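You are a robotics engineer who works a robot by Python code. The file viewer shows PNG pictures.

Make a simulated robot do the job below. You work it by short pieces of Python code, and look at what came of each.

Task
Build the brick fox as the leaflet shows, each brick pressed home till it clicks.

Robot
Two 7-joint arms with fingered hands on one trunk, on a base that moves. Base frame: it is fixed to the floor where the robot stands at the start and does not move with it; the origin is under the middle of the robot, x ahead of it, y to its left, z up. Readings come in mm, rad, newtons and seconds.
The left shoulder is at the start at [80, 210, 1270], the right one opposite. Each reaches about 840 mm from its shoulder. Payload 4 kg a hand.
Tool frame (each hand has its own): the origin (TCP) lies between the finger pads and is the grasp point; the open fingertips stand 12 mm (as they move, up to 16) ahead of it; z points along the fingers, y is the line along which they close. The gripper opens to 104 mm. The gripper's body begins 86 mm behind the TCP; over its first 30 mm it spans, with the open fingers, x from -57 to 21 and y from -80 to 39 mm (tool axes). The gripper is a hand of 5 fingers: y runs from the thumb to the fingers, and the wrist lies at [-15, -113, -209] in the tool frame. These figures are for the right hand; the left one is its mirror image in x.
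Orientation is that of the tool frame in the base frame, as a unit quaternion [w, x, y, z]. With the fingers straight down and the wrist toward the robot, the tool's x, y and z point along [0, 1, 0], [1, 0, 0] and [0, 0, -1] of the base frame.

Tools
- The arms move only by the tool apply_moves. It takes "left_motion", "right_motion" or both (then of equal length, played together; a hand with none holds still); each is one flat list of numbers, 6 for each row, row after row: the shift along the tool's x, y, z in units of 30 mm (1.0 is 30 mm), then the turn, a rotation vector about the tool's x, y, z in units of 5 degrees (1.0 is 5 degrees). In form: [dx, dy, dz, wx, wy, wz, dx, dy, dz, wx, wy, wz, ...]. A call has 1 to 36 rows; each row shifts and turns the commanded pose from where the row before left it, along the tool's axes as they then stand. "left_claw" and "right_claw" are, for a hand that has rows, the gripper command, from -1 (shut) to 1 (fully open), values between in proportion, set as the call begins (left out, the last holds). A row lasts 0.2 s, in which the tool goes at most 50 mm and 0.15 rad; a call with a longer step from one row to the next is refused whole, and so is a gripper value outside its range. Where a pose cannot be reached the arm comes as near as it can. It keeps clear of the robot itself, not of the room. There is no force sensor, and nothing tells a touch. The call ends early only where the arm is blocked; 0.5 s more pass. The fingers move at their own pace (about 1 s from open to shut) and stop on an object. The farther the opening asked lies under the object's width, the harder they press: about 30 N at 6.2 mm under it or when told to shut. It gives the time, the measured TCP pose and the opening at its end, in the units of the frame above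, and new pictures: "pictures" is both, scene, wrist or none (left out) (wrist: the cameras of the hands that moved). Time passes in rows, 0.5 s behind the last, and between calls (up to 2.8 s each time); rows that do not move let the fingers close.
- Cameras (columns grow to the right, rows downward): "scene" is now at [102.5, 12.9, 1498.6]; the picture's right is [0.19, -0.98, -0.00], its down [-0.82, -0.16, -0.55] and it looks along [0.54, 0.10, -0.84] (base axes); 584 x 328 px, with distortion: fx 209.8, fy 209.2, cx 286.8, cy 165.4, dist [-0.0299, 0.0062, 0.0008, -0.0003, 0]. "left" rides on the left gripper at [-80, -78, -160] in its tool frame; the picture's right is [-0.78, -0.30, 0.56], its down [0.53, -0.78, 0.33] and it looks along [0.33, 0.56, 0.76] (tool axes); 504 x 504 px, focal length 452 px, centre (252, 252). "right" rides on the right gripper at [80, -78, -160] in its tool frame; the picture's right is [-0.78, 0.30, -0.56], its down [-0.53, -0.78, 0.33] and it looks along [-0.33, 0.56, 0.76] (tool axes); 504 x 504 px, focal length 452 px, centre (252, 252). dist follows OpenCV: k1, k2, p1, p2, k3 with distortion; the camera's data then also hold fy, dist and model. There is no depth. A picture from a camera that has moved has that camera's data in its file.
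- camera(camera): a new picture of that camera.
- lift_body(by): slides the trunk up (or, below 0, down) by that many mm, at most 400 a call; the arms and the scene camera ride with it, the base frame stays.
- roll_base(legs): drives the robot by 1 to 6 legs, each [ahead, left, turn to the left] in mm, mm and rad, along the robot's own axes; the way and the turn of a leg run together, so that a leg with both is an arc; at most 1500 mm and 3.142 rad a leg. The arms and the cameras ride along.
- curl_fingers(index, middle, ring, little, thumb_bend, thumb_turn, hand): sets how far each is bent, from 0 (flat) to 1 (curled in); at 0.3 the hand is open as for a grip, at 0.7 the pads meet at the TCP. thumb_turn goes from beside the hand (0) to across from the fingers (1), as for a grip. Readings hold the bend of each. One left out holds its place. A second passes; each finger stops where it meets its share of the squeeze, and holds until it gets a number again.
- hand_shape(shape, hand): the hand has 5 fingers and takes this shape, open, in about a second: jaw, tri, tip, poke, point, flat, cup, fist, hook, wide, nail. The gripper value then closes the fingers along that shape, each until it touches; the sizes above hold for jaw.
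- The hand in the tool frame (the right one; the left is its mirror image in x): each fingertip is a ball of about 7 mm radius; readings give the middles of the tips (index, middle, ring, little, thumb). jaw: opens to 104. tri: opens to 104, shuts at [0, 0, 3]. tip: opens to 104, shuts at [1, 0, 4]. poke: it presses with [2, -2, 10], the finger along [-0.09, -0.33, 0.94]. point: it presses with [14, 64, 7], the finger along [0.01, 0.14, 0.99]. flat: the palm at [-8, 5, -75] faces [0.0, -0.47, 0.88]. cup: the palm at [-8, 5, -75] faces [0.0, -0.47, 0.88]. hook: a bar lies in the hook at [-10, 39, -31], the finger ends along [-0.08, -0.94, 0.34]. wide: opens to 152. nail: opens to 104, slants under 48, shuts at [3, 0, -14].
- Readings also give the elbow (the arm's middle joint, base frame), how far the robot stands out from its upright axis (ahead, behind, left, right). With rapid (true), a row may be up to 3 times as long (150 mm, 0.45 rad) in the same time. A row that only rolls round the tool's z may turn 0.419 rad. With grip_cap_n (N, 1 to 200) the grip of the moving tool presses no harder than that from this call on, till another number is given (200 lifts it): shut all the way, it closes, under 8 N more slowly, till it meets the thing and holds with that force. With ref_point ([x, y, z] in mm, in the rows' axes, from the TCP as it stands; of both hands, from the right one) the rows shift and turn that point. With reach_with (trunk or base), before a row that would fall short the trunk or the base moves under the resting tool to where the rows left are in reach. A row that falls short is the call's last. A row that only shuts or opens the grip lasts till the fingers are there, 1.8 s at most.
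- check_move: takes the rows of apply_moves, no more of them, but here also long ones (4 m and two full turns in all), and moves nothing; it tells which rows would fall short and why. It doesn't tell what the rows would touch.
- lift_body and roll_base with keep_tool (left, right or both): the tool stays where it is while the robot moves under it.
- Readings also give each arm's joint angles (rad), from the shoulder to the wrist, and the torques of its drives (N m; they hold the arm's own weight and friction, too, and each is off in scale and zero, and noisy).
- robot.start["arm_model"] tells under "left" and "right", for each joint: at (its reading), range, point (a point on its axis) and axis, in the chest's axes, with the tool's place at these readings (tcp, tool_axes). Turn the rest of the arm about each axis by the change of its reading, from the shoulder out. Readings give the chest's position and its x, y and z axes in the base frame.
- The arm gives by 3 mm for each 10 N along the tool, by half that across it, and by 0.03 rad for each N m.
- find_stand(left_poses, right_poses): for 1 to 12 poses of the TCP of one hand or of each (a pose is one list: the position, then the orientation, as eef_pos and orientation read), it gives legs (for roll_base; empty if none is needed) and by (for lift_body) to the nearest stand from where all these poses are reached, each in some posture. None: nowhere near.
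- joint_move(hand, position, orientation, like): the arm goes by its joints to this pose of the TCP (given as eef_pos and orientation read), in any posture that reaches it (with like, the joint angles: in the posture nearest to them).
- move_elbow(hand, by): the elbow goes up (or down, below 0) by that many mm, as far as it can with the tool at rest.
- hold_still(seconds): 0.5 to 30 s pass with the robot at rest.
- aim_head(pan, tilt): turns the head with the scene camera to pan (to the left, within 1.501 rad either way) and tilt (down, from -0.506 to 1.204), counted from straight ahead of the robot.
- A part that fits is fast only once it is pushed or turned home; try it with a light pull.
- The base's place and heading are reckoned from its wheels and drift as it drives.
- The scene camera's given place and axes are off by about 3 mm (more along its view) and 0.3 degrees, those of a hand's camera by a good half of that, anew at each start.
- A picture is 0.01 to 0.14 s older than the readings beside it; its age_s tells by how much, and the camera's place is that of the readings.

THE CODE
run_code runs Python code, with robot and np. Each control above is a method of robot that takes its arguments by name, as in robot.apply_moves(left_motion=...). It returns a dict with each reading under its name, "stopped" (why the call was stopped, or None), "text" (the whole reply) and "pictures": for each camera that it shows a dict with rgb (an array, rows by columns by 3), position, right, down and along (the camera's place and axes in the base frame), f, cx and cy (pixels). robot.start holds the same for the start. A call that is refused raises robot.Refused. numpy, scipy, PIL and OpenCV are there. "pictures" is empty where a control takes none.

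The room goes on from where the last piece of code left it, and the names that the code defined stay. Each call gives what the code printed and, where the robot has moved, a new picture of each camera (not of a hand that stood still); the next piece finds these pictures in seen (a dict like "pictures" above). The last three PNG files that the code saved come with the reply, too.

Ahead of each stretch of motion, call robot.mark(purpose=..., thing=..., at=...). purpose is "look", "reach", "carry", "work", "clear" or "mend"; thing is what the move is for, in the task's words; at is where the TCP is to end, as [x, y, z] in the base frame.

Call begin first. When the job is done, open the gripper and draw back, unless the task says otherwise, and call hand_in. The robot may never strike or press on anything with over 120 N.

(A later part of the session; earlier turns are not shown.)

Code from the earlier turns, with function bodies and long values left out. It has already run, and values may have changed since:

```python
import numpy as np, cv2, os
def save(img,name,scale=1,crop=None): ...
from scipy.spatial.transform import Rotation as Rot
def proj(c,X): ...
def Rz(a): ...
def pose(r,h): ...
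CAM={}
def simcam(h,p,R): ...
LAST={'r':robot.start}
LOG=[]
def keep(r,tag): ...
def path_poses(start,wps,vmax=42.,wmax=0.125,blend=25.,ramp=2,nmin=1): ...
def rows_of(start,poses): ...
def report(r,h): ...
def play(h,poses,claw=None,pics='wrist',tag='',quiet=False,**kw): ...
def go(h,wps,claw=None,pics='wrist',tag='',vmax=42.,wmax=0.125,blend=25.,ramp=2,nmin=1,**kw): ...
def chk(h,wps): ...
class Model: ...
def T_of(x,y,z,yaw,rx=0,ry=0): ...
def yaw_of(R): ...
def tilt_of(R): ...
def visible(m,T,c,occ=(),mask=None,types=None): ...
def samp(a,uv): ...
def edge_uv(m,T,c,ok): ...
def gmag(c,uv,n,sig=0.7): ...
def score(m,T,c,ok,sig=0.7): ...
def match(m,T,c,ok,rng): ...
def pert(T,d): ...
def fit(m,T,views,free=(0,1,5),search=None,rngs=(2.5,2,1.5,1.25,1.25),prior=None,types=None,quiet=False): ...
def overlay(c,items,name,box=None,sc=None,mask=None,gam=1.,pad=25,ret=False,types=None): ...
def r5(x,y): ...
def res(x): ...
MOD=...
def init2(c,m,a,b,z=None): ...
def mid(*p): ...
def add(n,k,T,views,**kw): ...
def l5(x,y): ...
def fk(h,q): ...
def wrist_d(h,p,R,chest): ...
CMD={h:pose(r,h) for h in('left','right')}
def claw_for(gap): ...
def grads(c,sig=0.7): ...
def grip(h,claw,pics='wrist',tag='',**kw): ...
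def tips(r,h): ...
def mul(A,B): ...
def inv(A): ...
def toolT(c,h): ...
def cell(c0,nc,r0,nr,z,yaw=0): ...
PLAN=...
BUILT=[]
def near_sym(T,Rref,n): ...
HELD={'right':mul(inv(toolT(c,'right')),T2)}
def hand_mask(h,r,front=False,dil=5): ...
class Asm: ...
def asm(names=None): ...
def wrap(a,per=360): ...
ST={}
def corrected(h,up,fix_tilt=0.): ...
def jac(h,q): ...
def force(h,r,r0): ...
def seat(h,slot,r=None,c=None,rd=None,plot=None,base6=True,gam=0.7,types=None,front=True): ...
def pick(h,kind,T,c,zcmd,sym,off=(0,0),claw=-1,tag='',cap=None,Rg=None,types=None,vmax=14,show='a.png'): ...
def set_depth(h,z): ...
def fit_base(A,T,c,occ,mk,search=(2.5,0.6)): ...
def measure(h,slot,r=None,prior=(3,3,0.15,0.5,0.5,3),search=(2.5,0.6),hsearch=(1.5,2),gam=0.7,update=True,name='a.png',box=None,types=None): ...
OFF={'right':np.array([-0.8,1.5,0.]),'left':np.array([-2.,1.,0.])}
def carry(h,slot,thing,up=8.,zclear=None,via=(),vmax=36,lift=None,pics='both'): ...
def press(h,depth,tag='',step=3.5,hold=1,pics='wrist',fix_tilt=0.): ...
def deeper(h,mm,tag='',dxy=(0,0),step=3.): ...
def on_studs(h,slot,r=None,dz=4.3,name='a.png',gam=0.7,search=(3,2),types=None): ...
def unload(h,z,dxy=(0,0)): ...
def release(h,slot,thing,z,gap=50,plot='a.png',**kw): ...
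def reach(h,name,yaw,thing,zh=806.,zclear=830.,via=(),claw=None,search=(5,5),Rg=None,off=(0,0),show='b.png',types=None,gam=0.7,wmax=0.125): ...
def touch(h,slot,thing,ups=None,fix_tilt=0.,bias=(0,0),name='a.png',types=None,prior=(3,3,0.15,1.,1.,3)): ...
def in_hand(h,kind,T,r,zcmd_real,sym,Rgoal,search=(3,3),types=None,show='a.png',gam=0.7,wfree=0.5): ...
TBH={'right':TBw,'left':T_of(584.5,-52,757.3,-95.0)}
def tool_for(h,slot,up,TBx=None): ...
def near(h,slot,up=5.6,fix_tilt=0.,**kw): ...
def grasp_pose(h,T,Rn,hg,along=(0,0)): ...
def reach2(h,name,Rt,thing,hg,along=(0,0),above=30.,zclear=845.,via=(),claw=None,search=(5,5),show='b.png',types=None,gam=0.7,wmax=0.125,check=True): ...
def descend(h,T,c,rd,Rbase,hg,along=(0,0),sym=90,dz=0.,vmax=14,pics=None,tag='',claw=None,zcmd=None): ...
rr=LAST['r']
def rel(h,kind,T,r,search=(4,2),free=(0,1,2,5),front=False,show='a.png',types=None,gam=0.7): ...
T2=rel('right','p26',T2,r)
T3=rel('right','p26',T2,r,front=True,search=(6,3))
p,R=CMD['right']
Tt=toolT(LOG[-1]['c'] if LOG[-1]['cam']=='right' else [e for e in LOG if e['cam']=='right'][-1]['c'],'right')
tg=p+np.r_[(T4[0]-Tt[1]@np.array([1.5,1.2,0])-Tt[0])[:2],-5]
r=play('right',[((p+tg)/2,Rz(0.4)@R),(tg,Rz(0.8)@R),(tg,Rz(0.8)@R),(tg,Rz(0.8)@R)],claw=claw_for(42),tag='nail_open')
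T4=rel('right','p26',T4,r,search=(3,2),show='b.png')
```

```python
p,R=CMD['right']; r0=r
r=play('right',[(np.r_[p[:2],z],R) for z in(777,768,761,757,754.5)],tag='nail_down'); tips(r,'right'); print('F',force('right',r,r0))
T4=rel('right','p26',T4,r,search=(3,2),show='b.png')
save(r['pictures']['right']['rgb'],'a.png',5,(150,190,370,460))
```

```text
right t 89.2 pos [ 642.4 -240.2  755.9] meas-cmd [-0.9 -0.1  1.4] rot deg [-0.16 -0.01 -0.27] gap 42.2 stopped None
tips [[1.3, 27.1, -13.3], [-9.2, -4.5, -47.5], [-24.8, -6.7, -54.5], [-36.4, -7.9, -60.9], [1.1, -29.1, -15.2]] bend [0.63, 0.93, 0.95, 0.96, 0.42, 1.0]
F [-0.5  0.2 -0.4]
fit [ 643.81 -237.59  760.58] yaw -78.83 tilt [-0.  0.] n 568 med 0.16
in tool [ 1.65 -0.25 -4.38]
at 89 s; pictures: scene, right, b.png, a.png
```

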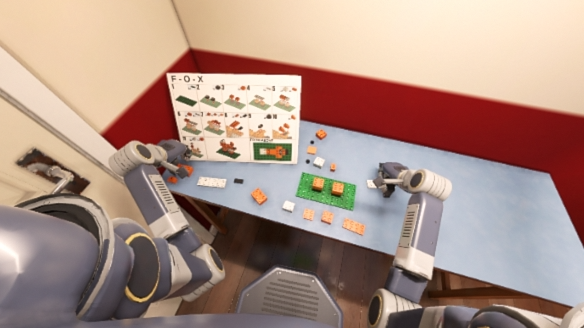

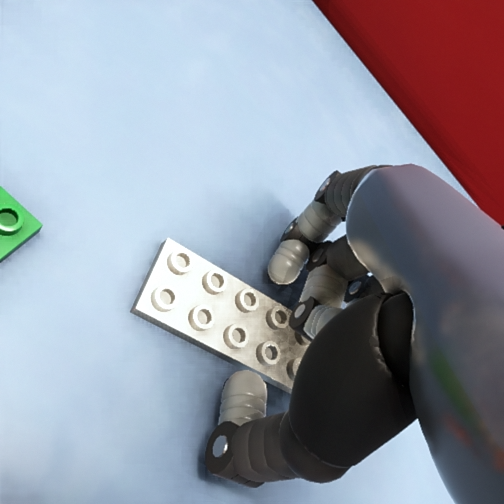

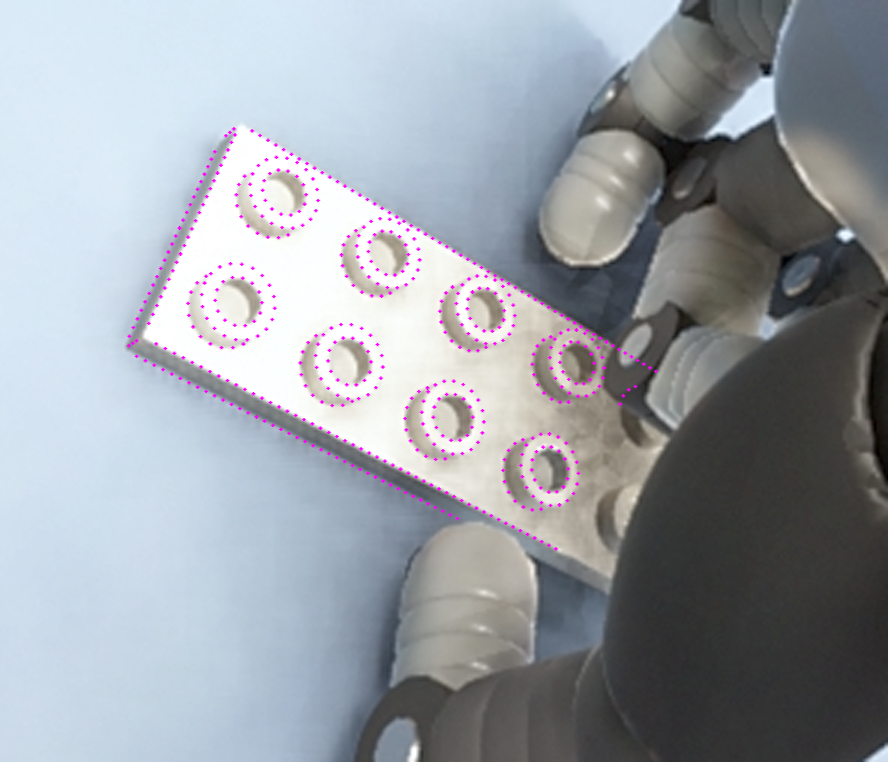

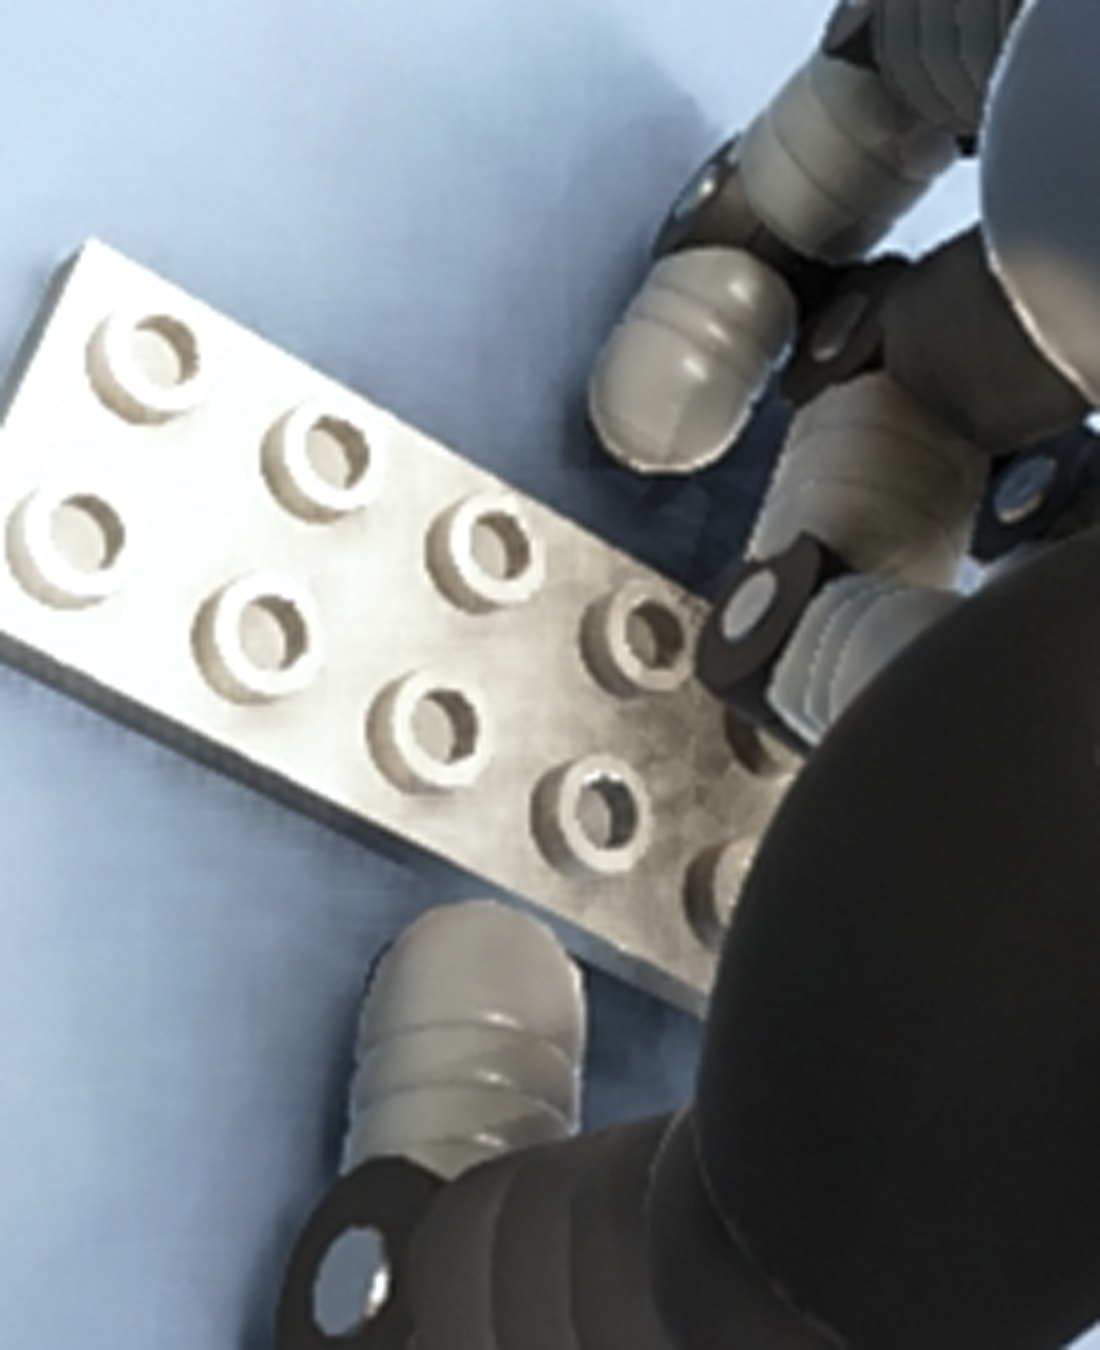

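```python
p,R=CMD['right']
r=play('right',[(np.r_[p[:2],752.3],R)],tag='nail_down2'); tips(r,'right'); print('F',force('right',r,r0))
T4=rel('right','p26',T4,r,search=(2,1),show=None)
r=grip('right',-1,tag='nail_grip',grip_cap_n=5); tips(r,'right'); print('F',force('right',r,r0))
T5=rel('right','p26',T4,r,search=(5,3),show='b.png',free=range(6))
save(r['pictures']['right']['rgb'],'a.png',5,(150,190,370,460))
```

```text
right t 89.7 pos [ 640.8 -238.9  752.8] meas-cmd [-2.5  1.2  0.5] rot deg [-0.17  0.15 -0.27] gap 42.2 stopped None
tips [[1.3, 27.1, -13.3], [-9.2, -4.5, -47.5], [-24.8, -6.7, -54.5], [-36.4, -7.9, -60.9], [1.1, -29.1, -15.2]] bend [0.63, 0.93, 0.95, 0.96, 0.42, 1.0]
F [-1.2  0.6 -0. ]
fit [ 641.83 -237.56  759.86] yaw -78.90 tilt [-0.  0.] n 560 med 0.19
in tool [ 0.6  -0.07 -6.75]
right t 91.2 pos [ 640.7 -239.   753.2] meas-cmd [-2.6  1.1  0.9] rot deg [-0.17  0.15 -0.27] gap 26.5 stopped None
tips [[2.8, 19.3, -14.0], [-8.3, -4.2, -51.5], [-24.7, -7.4, -59.9], [-36.2, -8.2, -65.6], [2.4, -22.7, -14.1]] bend [0.71, 0.96, 0.98, 0.99, 0.5, 1.0]
F [ 0.5  0.3 -1.2]
fit [ 642.17 -237.35  759.79] yaw -79.49 tilt [-0.38 -0.49] n 512 med 0.15
in tool [ 0.82  0.45 -6.31]
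at 91 s; pictures: scene, right, b.png, a.png
```

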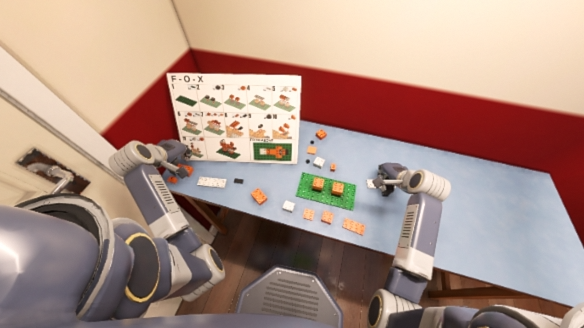

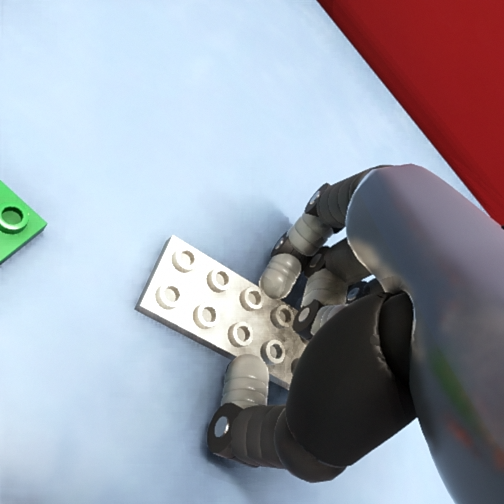

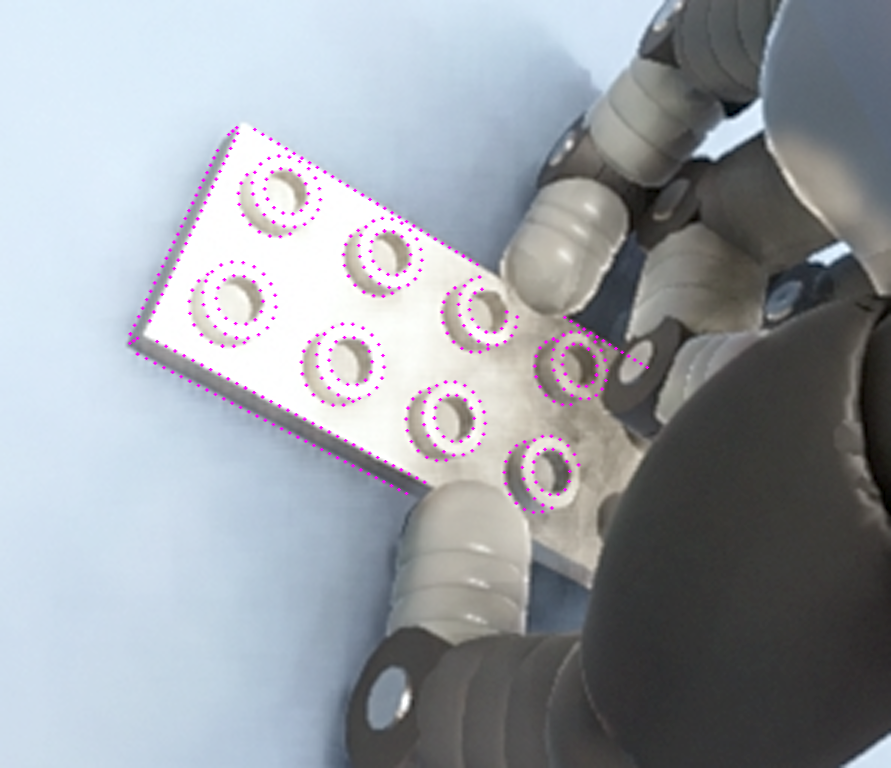

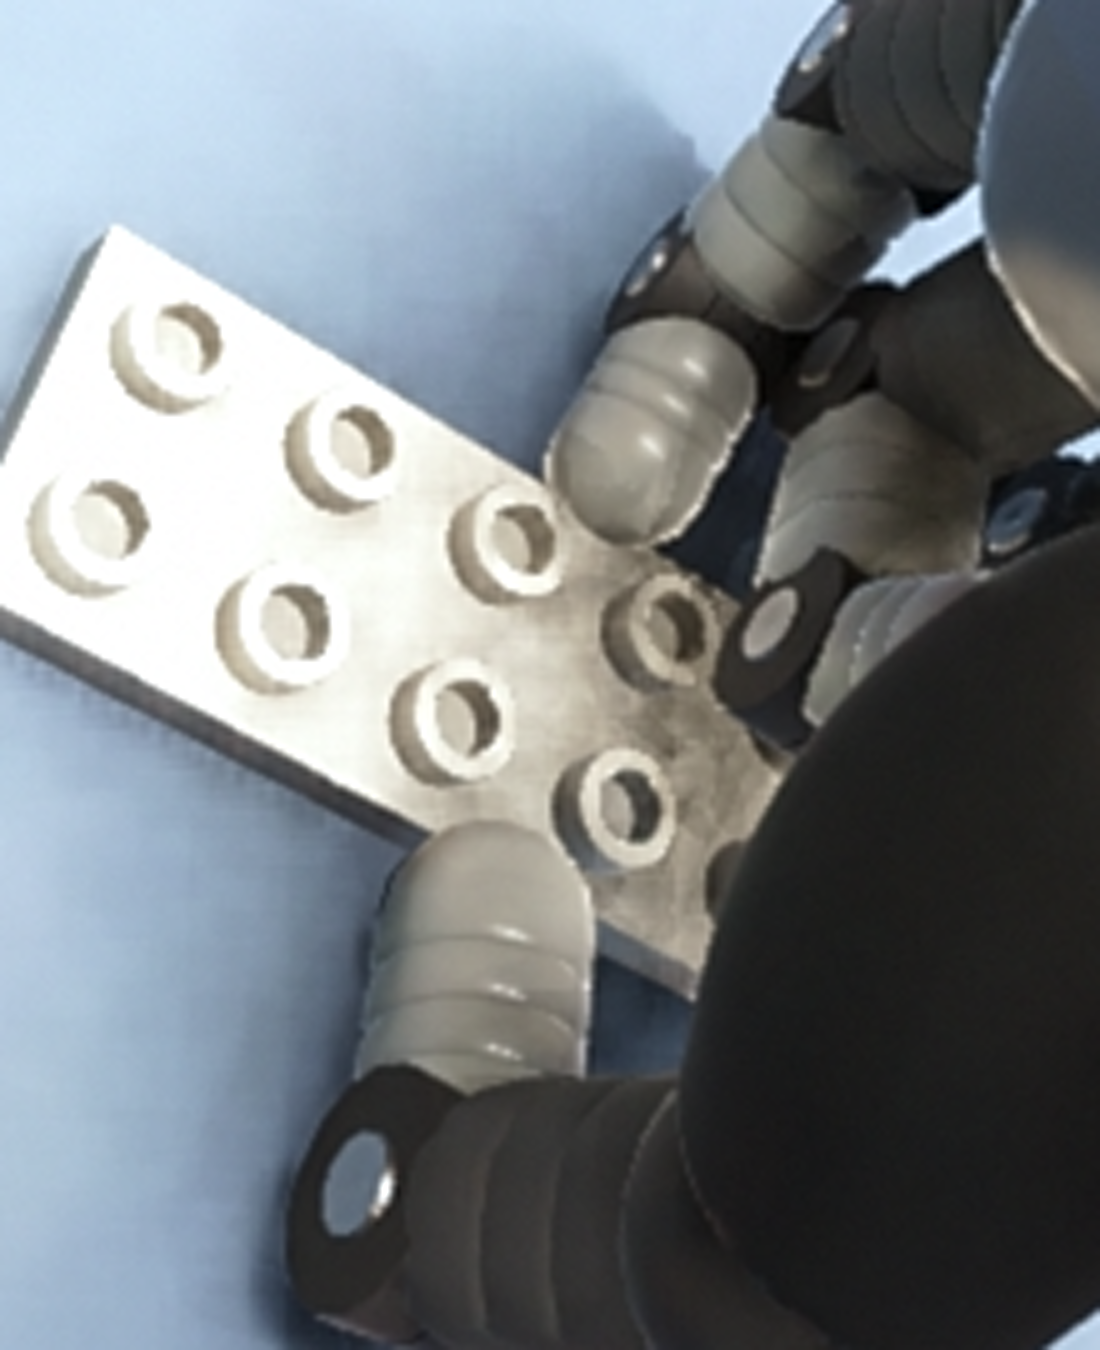

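```python
HELD['right']=mul(inv(toolT(r['pictures']['right'],'right')),T5)
p,R=CMD['right']
robot.mark(purpose='carry',thing='white 2x6 plate',at=tool_for('right','belly',0)[0].tolist())
r=play('right',[(p+[0,0,z],R) for z in(8,16)],tag='wp1_lift2'); tips(r,'right')
T6=rel('right','p26',mul(toolT(r['pictures']['right'],'right'),HELD['right']),r,front=False,search=(3,2),free=range(6))
```

```text
right t 92.1 pos [ 640.8 -239.4  768.7] meas-cmd [-2.5  0.7  0.4] rot deg [-0.17  0.15 -0.27] gap 26.1 stopped None
tips [[2.8, 19.3, -14.0], [-9.6, -3.0, -57.0], [-24.6, -6.3, -64.0], [-37.0, -5.7, -69.1], [1.7, -22.6, -14.0]] bend [0.71, 1.0, 1.0, 1.0, 0.5, 1.0]
fit [ 644.23 -236.84  774.44] yaw -79.79 tilt [-4.65 -4.2 ] n 515 med 0.14
in tool [ 0.8   0.55 -5.28]
at 92 s; pictures: scene, right, a.png
```

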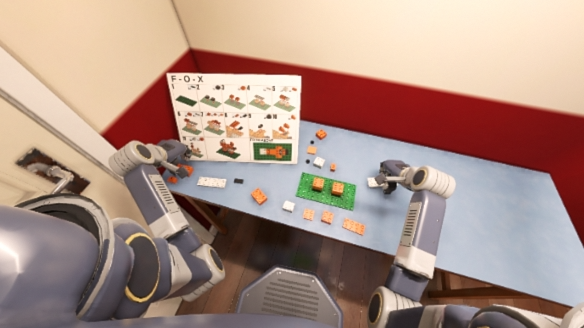

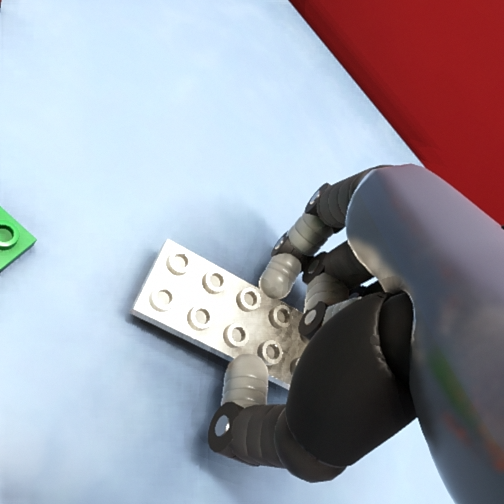

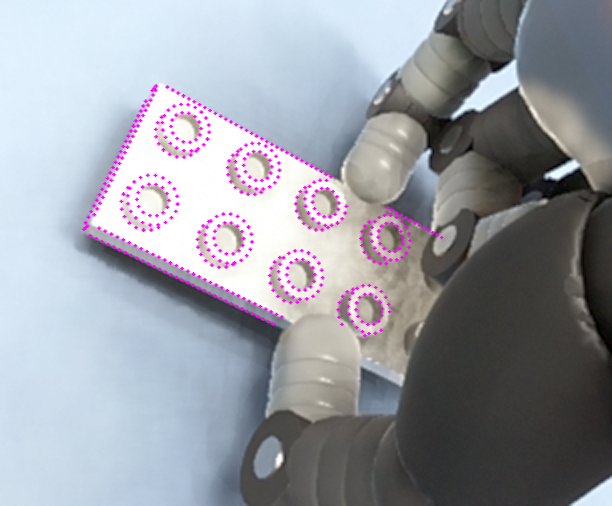

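```python
def fit6(m,T,c,mk,occ=(),tilts=(-4,0,4),depths=(-1.2,1.2),types=None,show=3,prior=None):
    out=[]; ctr=T[0]+T[1]@[0,0,m.h]; v=ctr-c['position']; v/=abs(v[2])
    for a in tilts:
        for b in tilts:
            for d in depths:
                dR=Rot.from_rotvec(np.radians([a,b,0])).as_matrix(); T0=(ctr+d*v+dR@(T[0]-ctr),dR@T[1])
                T1=fit(m,T0,[(c,occ,mk)],free=range(6),quiet=True,rngs=(3,2,1.5,1.25),types=types,prior=prior)
                out.append((score(m,T1,c,visible(m,T1,c,occ,mk,types)),T1))
    out.sort(key=lambda x:-x[0])
    for s,T1 in out[:show]: print('  s %.2f'%s,np.round(T1[0],2),'yaw %.2f'%yaw_of(T1[1]),'tilt',tilt_of(T1[1]))
    return out[0][1]
_hm=hand_mask
def hand_mask(h,r,front=False,dil=5):
    if r[h+'_shape']!='nail': return _hm(h,r,front,dil)
    t,Rc=CAM['right']; tp=np.array(r[h+'_fingertips'],float)
    if h=='left': tp[:,0]*=-1
    Y=(tp-t)@Rc.T; uv=Y[:,:2]/Y[:,2:]*451.7+252+([2,-3] if h=='right' else [-6,-1])
    mk=np.zeros((504,504),np.uint8); pt=lambda a:(int(round(a[0])),int(round(a[1])))
    cv2.fillPoly(mk,[np.array([(320,180),(368,167),(412,163),(504,222),(504,504),(438,504),(412,410),(350,470),(320,484),(260,490),(210,480),(207,425),(225,402),(283,402),(290,372),(303,343),(290,320),(303,295),(300,250),(285,235)])],1)
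    cv2.line(mk,pt(uv[4]),pt(uv[4]+[-6,45]),1,46)
    cv2.line(mk,pt(uv[0]),pt(uv[0]+[12,-25]),1,36); cv2.line(mk,pt(uv[0]+[12,-25]),(335,195),1,40)
    mk=cv2.dilate(mk,np.ones((dil-2,dil-2),np.uint8))
    return np.ascontiguousarray(mk[:,::-1]) if h=='left' else mk
c=r['pictures']['right']; mk=hand_mask('right',r,True)
T6=fit6(MOD['p26'],mul(toolT(c,'right'),HELD['right']),c,mk,show=6)
print(mul(inv(toolT(c,'right')),T6)[0])
overlay(c,[(MOD['p26'],T6)],'a.png',mask=mk,box=(120,220,330,410),sc=6)
a=c['rgb'].copy(); a[mk>0]=a[mk>0]//2+[100,0,0]; save(a,'m.png',1.5)
```

```text
s 5.51 [ 644.26 -236.85  774.4 ] yaw -79.76 tilt [-4.65 -4.23]
  s 5.51 [ 644.26 -236.85  774.4 ] yaw -79.77 tilt [-4.65 -4.23]
  s 5.51 [ 644.26 -236.85  774.41] yaw -79.76 tilt [-4.64 -4.23]
  s 4.73 [ 645.16 -237.51  772.95] yaw -79.10 tilt [-3.13 -4.57]
  s 3.71 [ 642.76 -236.46  776.87] yaw -79.75 tilt [-5.13  0.32]
  s 3.50 [ 643.83 -236.89  774.64] yaw -78.35 tilt [-1.63  0.58]
[ 0.78820519  0.57903453 -5.24413409]
at 92 s; pictures: a.png, m.png
```

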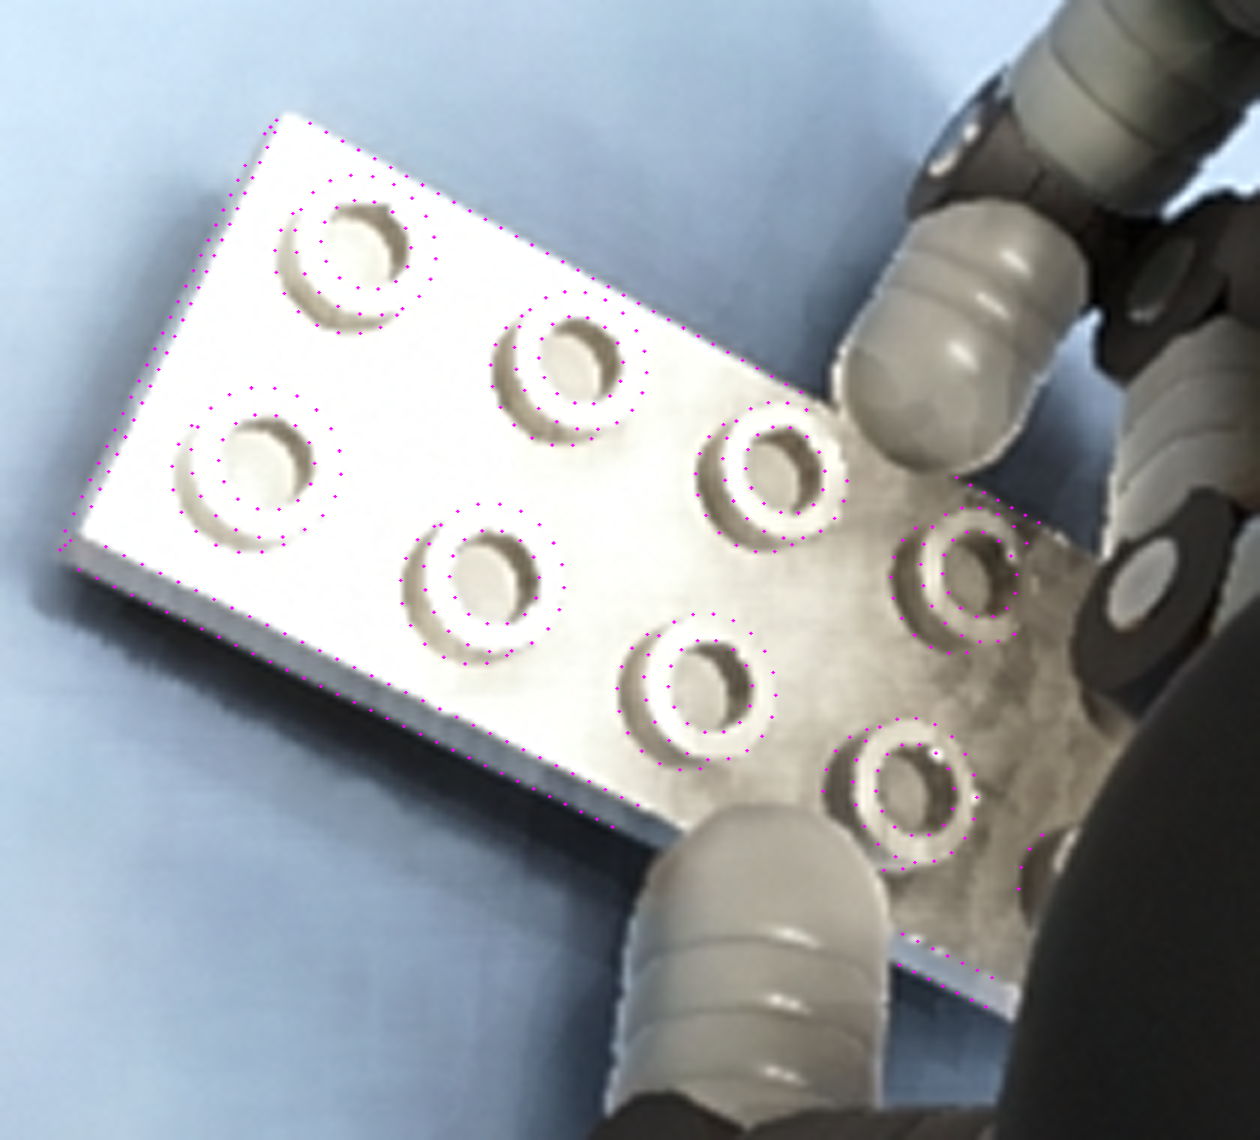

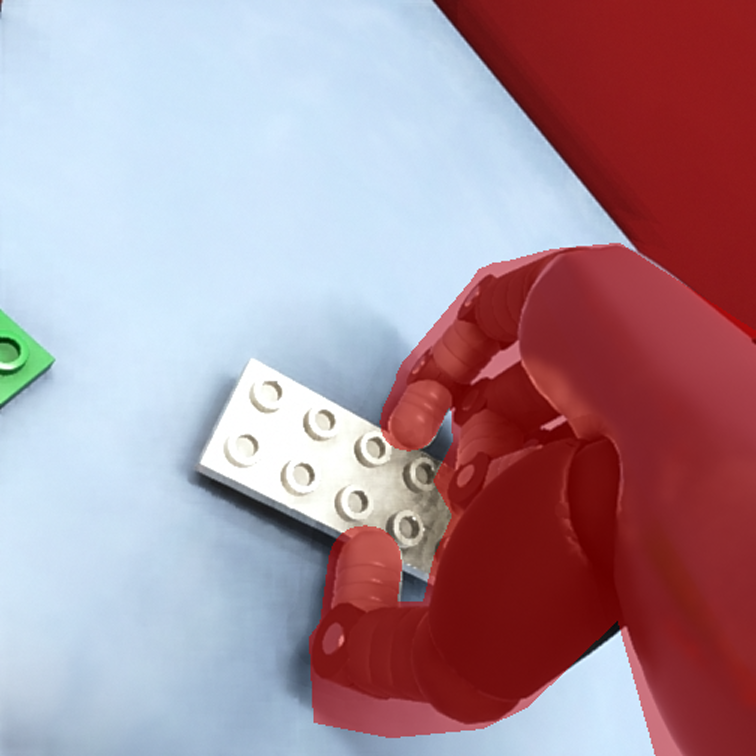

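```python
HELD['right']=mul(inv(toolT(c,'right')),T6)
TBH['right']=T_of(582.5,-52.5,760.4,-95.1); ST['TBright']=TBH['right']
OFF['right']=np.array([-1.2,1.0,0.3])
r=carry('right','belly','white 2x6 plate',up=9,zclear=824,vmax=22)
c=r['pictures']['right']
def measure6(h,slot,r=None,tilts=(-3,0,3),depths=(-1,1),name='a.png',gam=0.8,box=None,types=None,search=(3,0.8),prior=None,hsearch=(3,3)):
    r=r or LAST['r']; c=r['pictures'][h]; m=MOD[PLAN[slot][0]]; Tt=toolT(c,h)
    Th0=mul(Tt,HELD[h]); mf=hand_mask(h,r,True); mk=hand_mask(h,r)
    Th1=fit(m,Th0,[(c,(),mf)],search=hsearch,quiet=True,types=types,rngs=(2,)) if hsearch else Th0
    Th=fit6(m,Th1,c,mf,tilts=tilts,depths=depths,types=types,show=2,prior=prior)
    A=asm([n for n in BUILT if n!=slot]); Tb,s=fit_base(A,ST.get('TB'+h),c,[(m,Th)],mk,search); print('base',np.round(Tb[0],2),'yaw %.2f score %.2f'%(yaw_of(Tb[1]),s))
    G=mul(Tb,PLAN[slot][1]); d=Th[0]-G[0]; dy=wrap(yaw_of(Th[1])-yaw_of(G[1]))
    print('in hand moved',np.round(Th[0]-Th0[0],2),'| held-goal (base axes)',np.round(d,2),'yaw %.2f'%dy,'tilt',tilt_of(Th[1]))
    HELD[h]=mul(inv(Tt),Th); ST['TB'+h]=Tb; ST.update(d=d,dy=dy,Th=Th,G=G,Tb=Tb,Tt=Tt)
    uv=proj(c,Th[0]); box=box or (int(max(0,uv[0]-150)),int(max(0,uv[1]-125)),int(min(504,uv[0]+110)),int(min(504,uv[1]+100)))
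    if h=='left' and box[2]-box[0]>200: box=(int(max(0,uv[0]-110)),box[1],int(min(504,uv[0]+150)),box[3])
    overlay(c,[(A,Tb),(m,Th)],name,box=box,sc=5,gam=gam,mask=mf)
measure6('right','belly',r)
```

```text
right t 95.5 pos [581.7 -53.4 808. ] meas-cmd [-1.1  0.3 -0.7] rot deg [-0.21  0.06  0.3 ] gap 25.7 stopped None
tips [[1.6, 19.9, -13.2], [-9.6, -3.0, -57.0], [-25.2, -5.6, -64.4], [-37.0, -5.7, -69.1], [0.6, -22.3, -14.5]] bend [0.71, 1.0, 1.0, 1.0, 0.5, 1.0]
  s 6.10 [585.14 -53.37 813.14] yaw -92.47 tilt [-4.03  3.16]
  s 6.10 [585.14 -53.37 813.15] yaw -92.47 tilt [-4.03  3.16]
base [582.36 -53.88 761.36] yaw -94.97 score 4.90
in hand moved [ 0.19 -1.54 -1.  ] | held-goal (base axes) [2.78 0.51 6.99] yaw 2.50 tilt [-4.03  3.16]
at 96 s; pictures: scene, right, a.png
```

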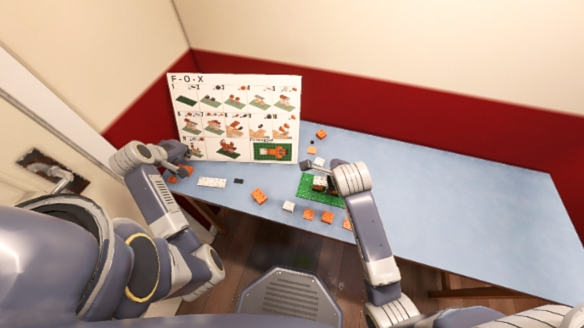

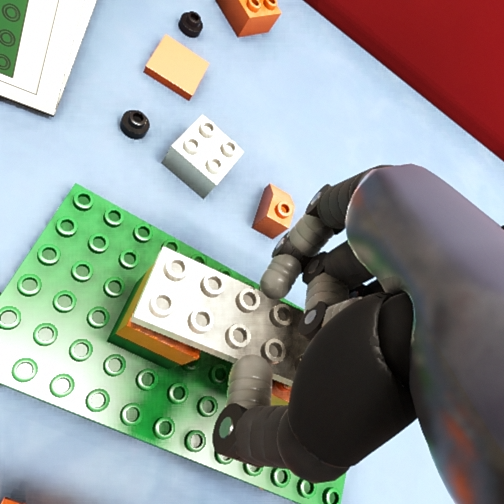

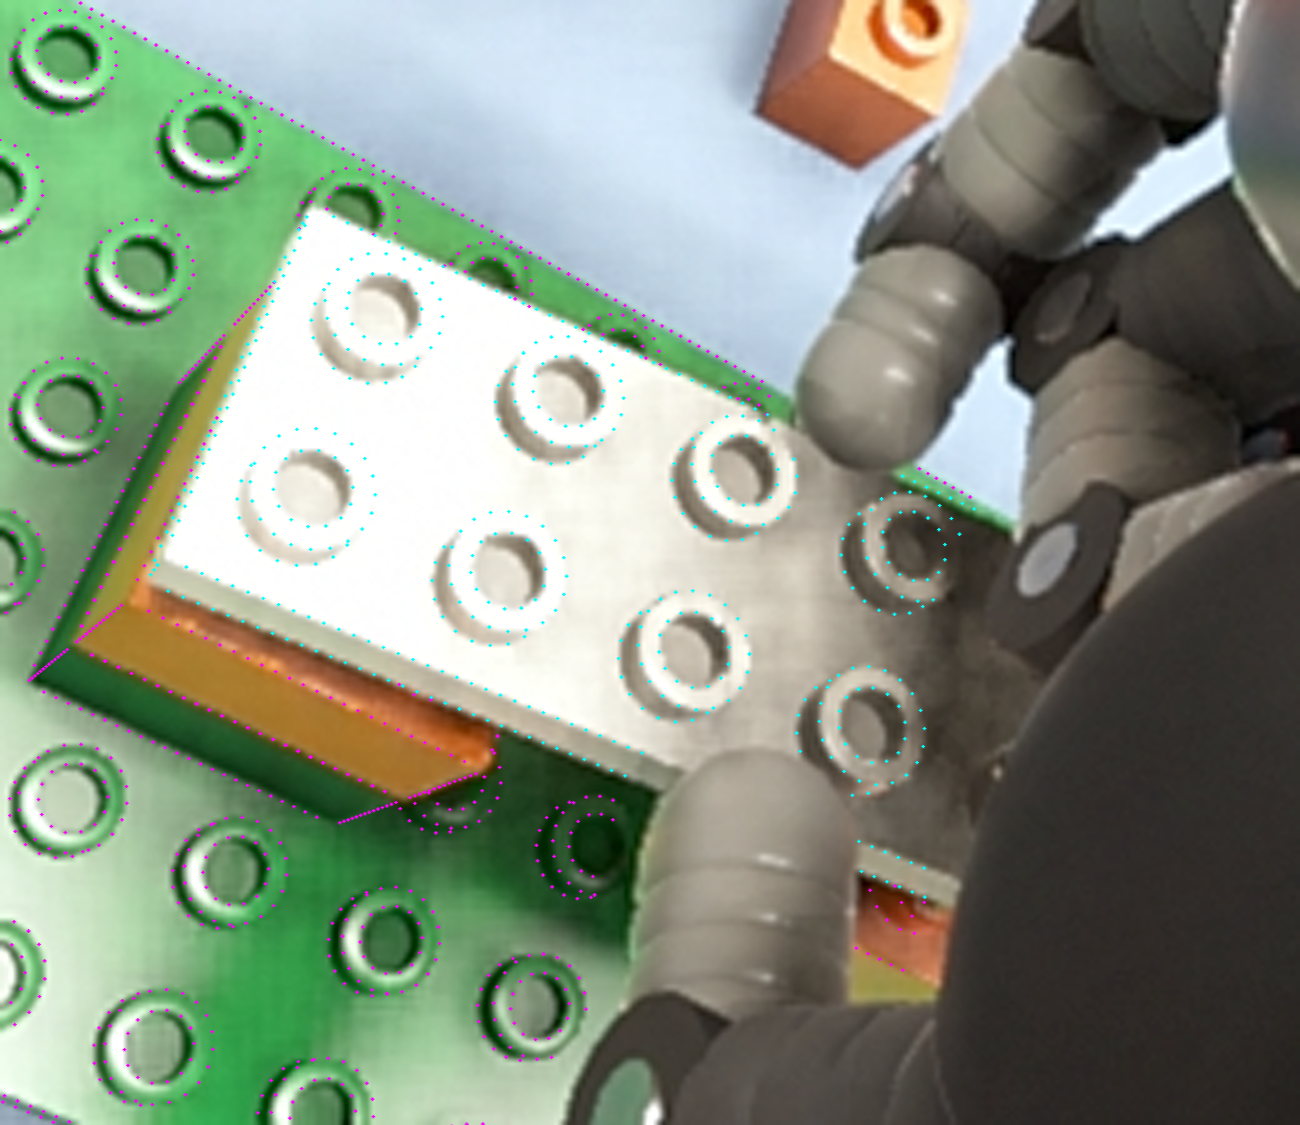

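```python
robot.mark(purpose='work',thing='white 2x6 plate',at=corrected('right',0)[0].tolist())
ST['r0']=r
r=play('right',[corrected('right',u,1.0) for u in(7.5,6.5,4.8)],tag='belly_near'); print('F',force('right',r,ST['r0']))
measure6('right','belly',r)
```

```text
right t 96.5 pos [578.3 -53.7 805.8] meas-cmd [-2.   0.2 -0.7] rot deg [-0.16 -0.14 -0.02] gap 25.7 stopped None
F [-2.7 -0.1  1.1]
  s 5.72 [581.15 -54.81 811.66] yaw -95.39 tilt [-0.29 -0.36]
  s 5.72 [581.15 -54.81 811.66] yaw -95.38 tilt [-0.29 -0.36]
base [582.1  -53.89 760.4 ] yaw -95.04 score 5.03
in hand moved [0.01 0.07 0.01] | held-goal (base axes) [-0.95 -0.92  6.46] yaw -0.34 tilt [-0.29 -0.36]
at 96 s; pictures: scene, right, a.png
```

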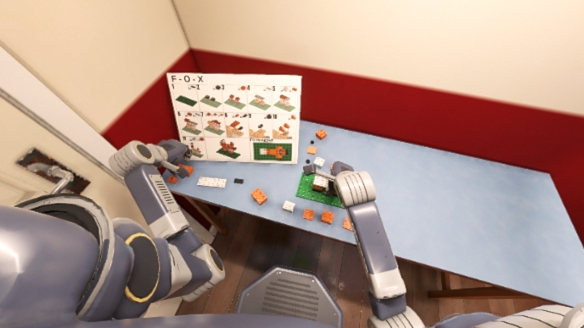

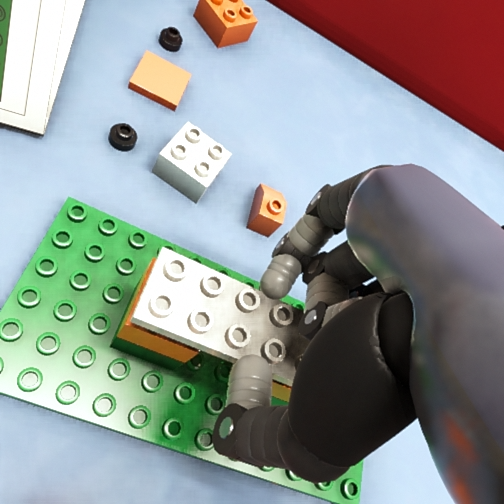

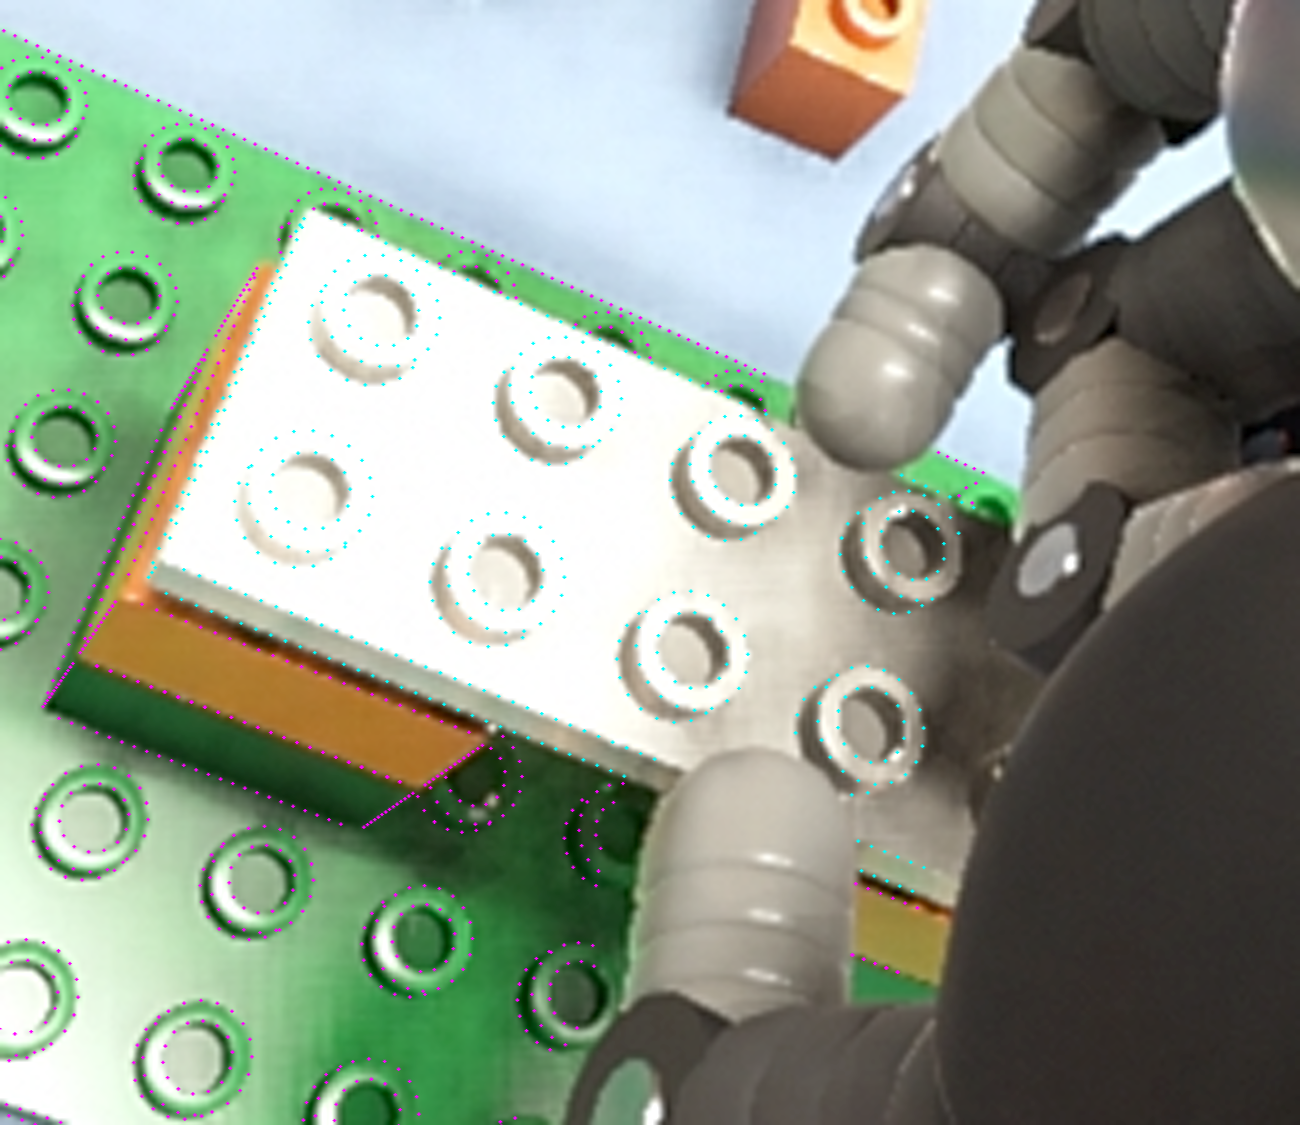

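```python
def touch6(h,slot,ups=(5.3,3.6,1.8,0.5),bias=(0,0),fix_tilt=0.5,**kw):
    ST['r0']=LAST['r']
    r=play(h,[(corrected(h,u,fix_tilt)[0]+np.r_[bias,0],corrected(h,u,fix_tilt)[1]) for u in ups],tag=slot+'_touch'); print('F',force(h,r,ST['r0'])); tips(r,h)
    measure6(h,slot,r,tilts=(-1.5,1.5),**kw); return r
r=touch6('right','belly',bias=(-0.4,0))
seat('right','belly',r)
```

```text
right t 97.4 pos [580.4 -53.7 803.3] meas-cmd [-0.4 -0.7  2.7] rot deg [-0.05 -0.28 -0.19] gap 25.9 stopped None
F [ 2.2  1.1 -5.4]
tips [[1.6, 19.9, -13.2], [-9.6, -3.0, -57.0], [-25.2, -5.6, -64.4], [-37.0, -5.7, -69.1], [0.6, -22.3, -14.5]] bend [0.71, 1.0, 1.0, 1.0, 0.5, 1.0]
  s 6.04 [582.6  -53.34 808.24] yaw -95.28 tilt [-0.56 -0.14]
  s 6.04 [582.6  -53.34 808.24] yaw -95.28 tilt [-0.56 -0.15]
base [582.52 -53.2  760.04] yaw -95.08 score 5.03
in hand moved [-0.1  -0.27  0.3 ] | held-goal (base axes) [ 0.08 -0.15  3.39] yaw -0.20 tilt [-0.56 -0.14]
seat belly dz scan 3.25 fit 3.26 score 5.97 | free [-0.11  0.01  3.46] yaw -0.01 | base [582.46 -53.18 760.07] -95.09 [0.03 0.19]
at 97 s; pictures: scene, right, a.png
```

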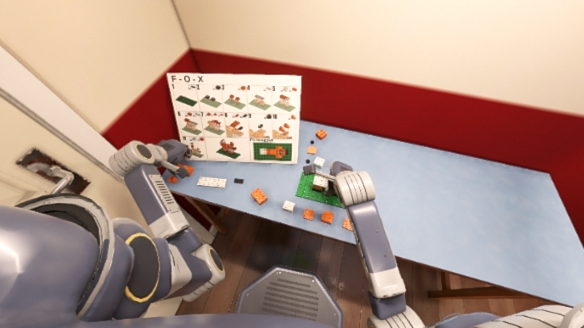

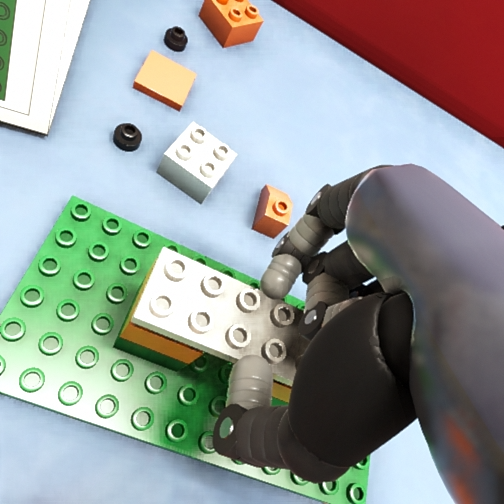

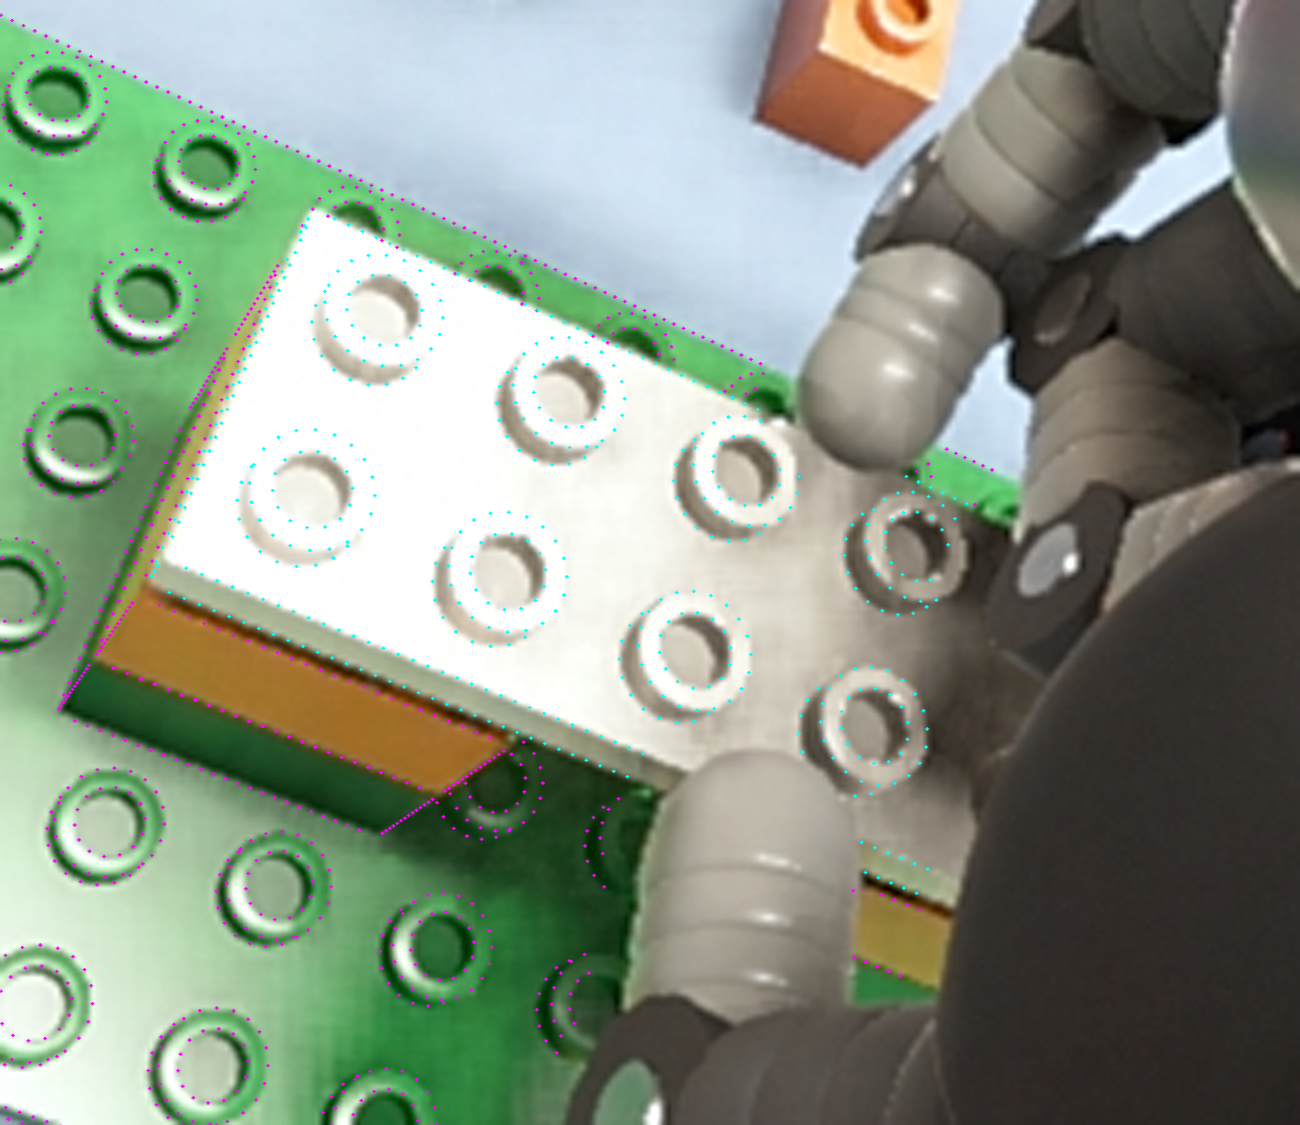

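```python
def deeper(h,mm,tag='',dxy=(0,0),step=3.,hold=1,**kw):
    p,R=CMD[h]; n=max(1,int(np.ceil(abs(mm)/step)))
    r=play(h,[(p+np.r_[dxy,-mm]*(i+1)/n,R) for i in range(n)]+[(p+np.r_[dxy,-mm],R)]*hold,tag=tag,**kw); tips(r,h); print('F',force(h,r,ST['r0'])); return r
r=deeper('right',13,'belly_press',dxy=(-0.6,0),step=2.6,grip_cap_n=30)
measure6('right','belly',r,tilts=(-1.5,1.5)); seat('right','belly',r)
```

```text
right t 98.7 pos [580.9 -53.4 801.2] meas-cmd [ 0.7 -0.4 13.6] rot deg [ 0.29 -1.05 -0.1 ] gap 26.7 stopped None
tips [[3.4, 20.5, -14.2], [-9.3, -2.8, -58.3], [-25.0, -3.9, -65.0], [-38.1, -4.6, -70.4], [0.9, -23.2, -14.9]] bend [0.72, 1.0, 1.0, 1.0, 0.5, 1.0]
F [  2.6   3.6 -21.5]
  s 5.81 [581.98 -53.64 805.94] yaw -95.25 tilt [ 0.07 -3.86]
  s 5.81 [581.98 -53.64 805.94] yaw -95.25 tilt [ 0.07 -3.86]
base [581.79 -53.5  759.59] yaw -95.06 score 5.02
in hand moved [-0.15  0.98  1.15] | held-goal (base axes) [ 0.19 -0.13  1.55] yaw -0.19 tilt [ 0.07 -3.86]
seat belly dz scan 1.25 fit 1.31 score 4.56 | free [-0.39 -0.09  1.75] yaw -0.52 | base [581.78 -53.5  759.59] -95.06 [0.   0.04]
at 99 s; pictures: scene, right, a.png
```

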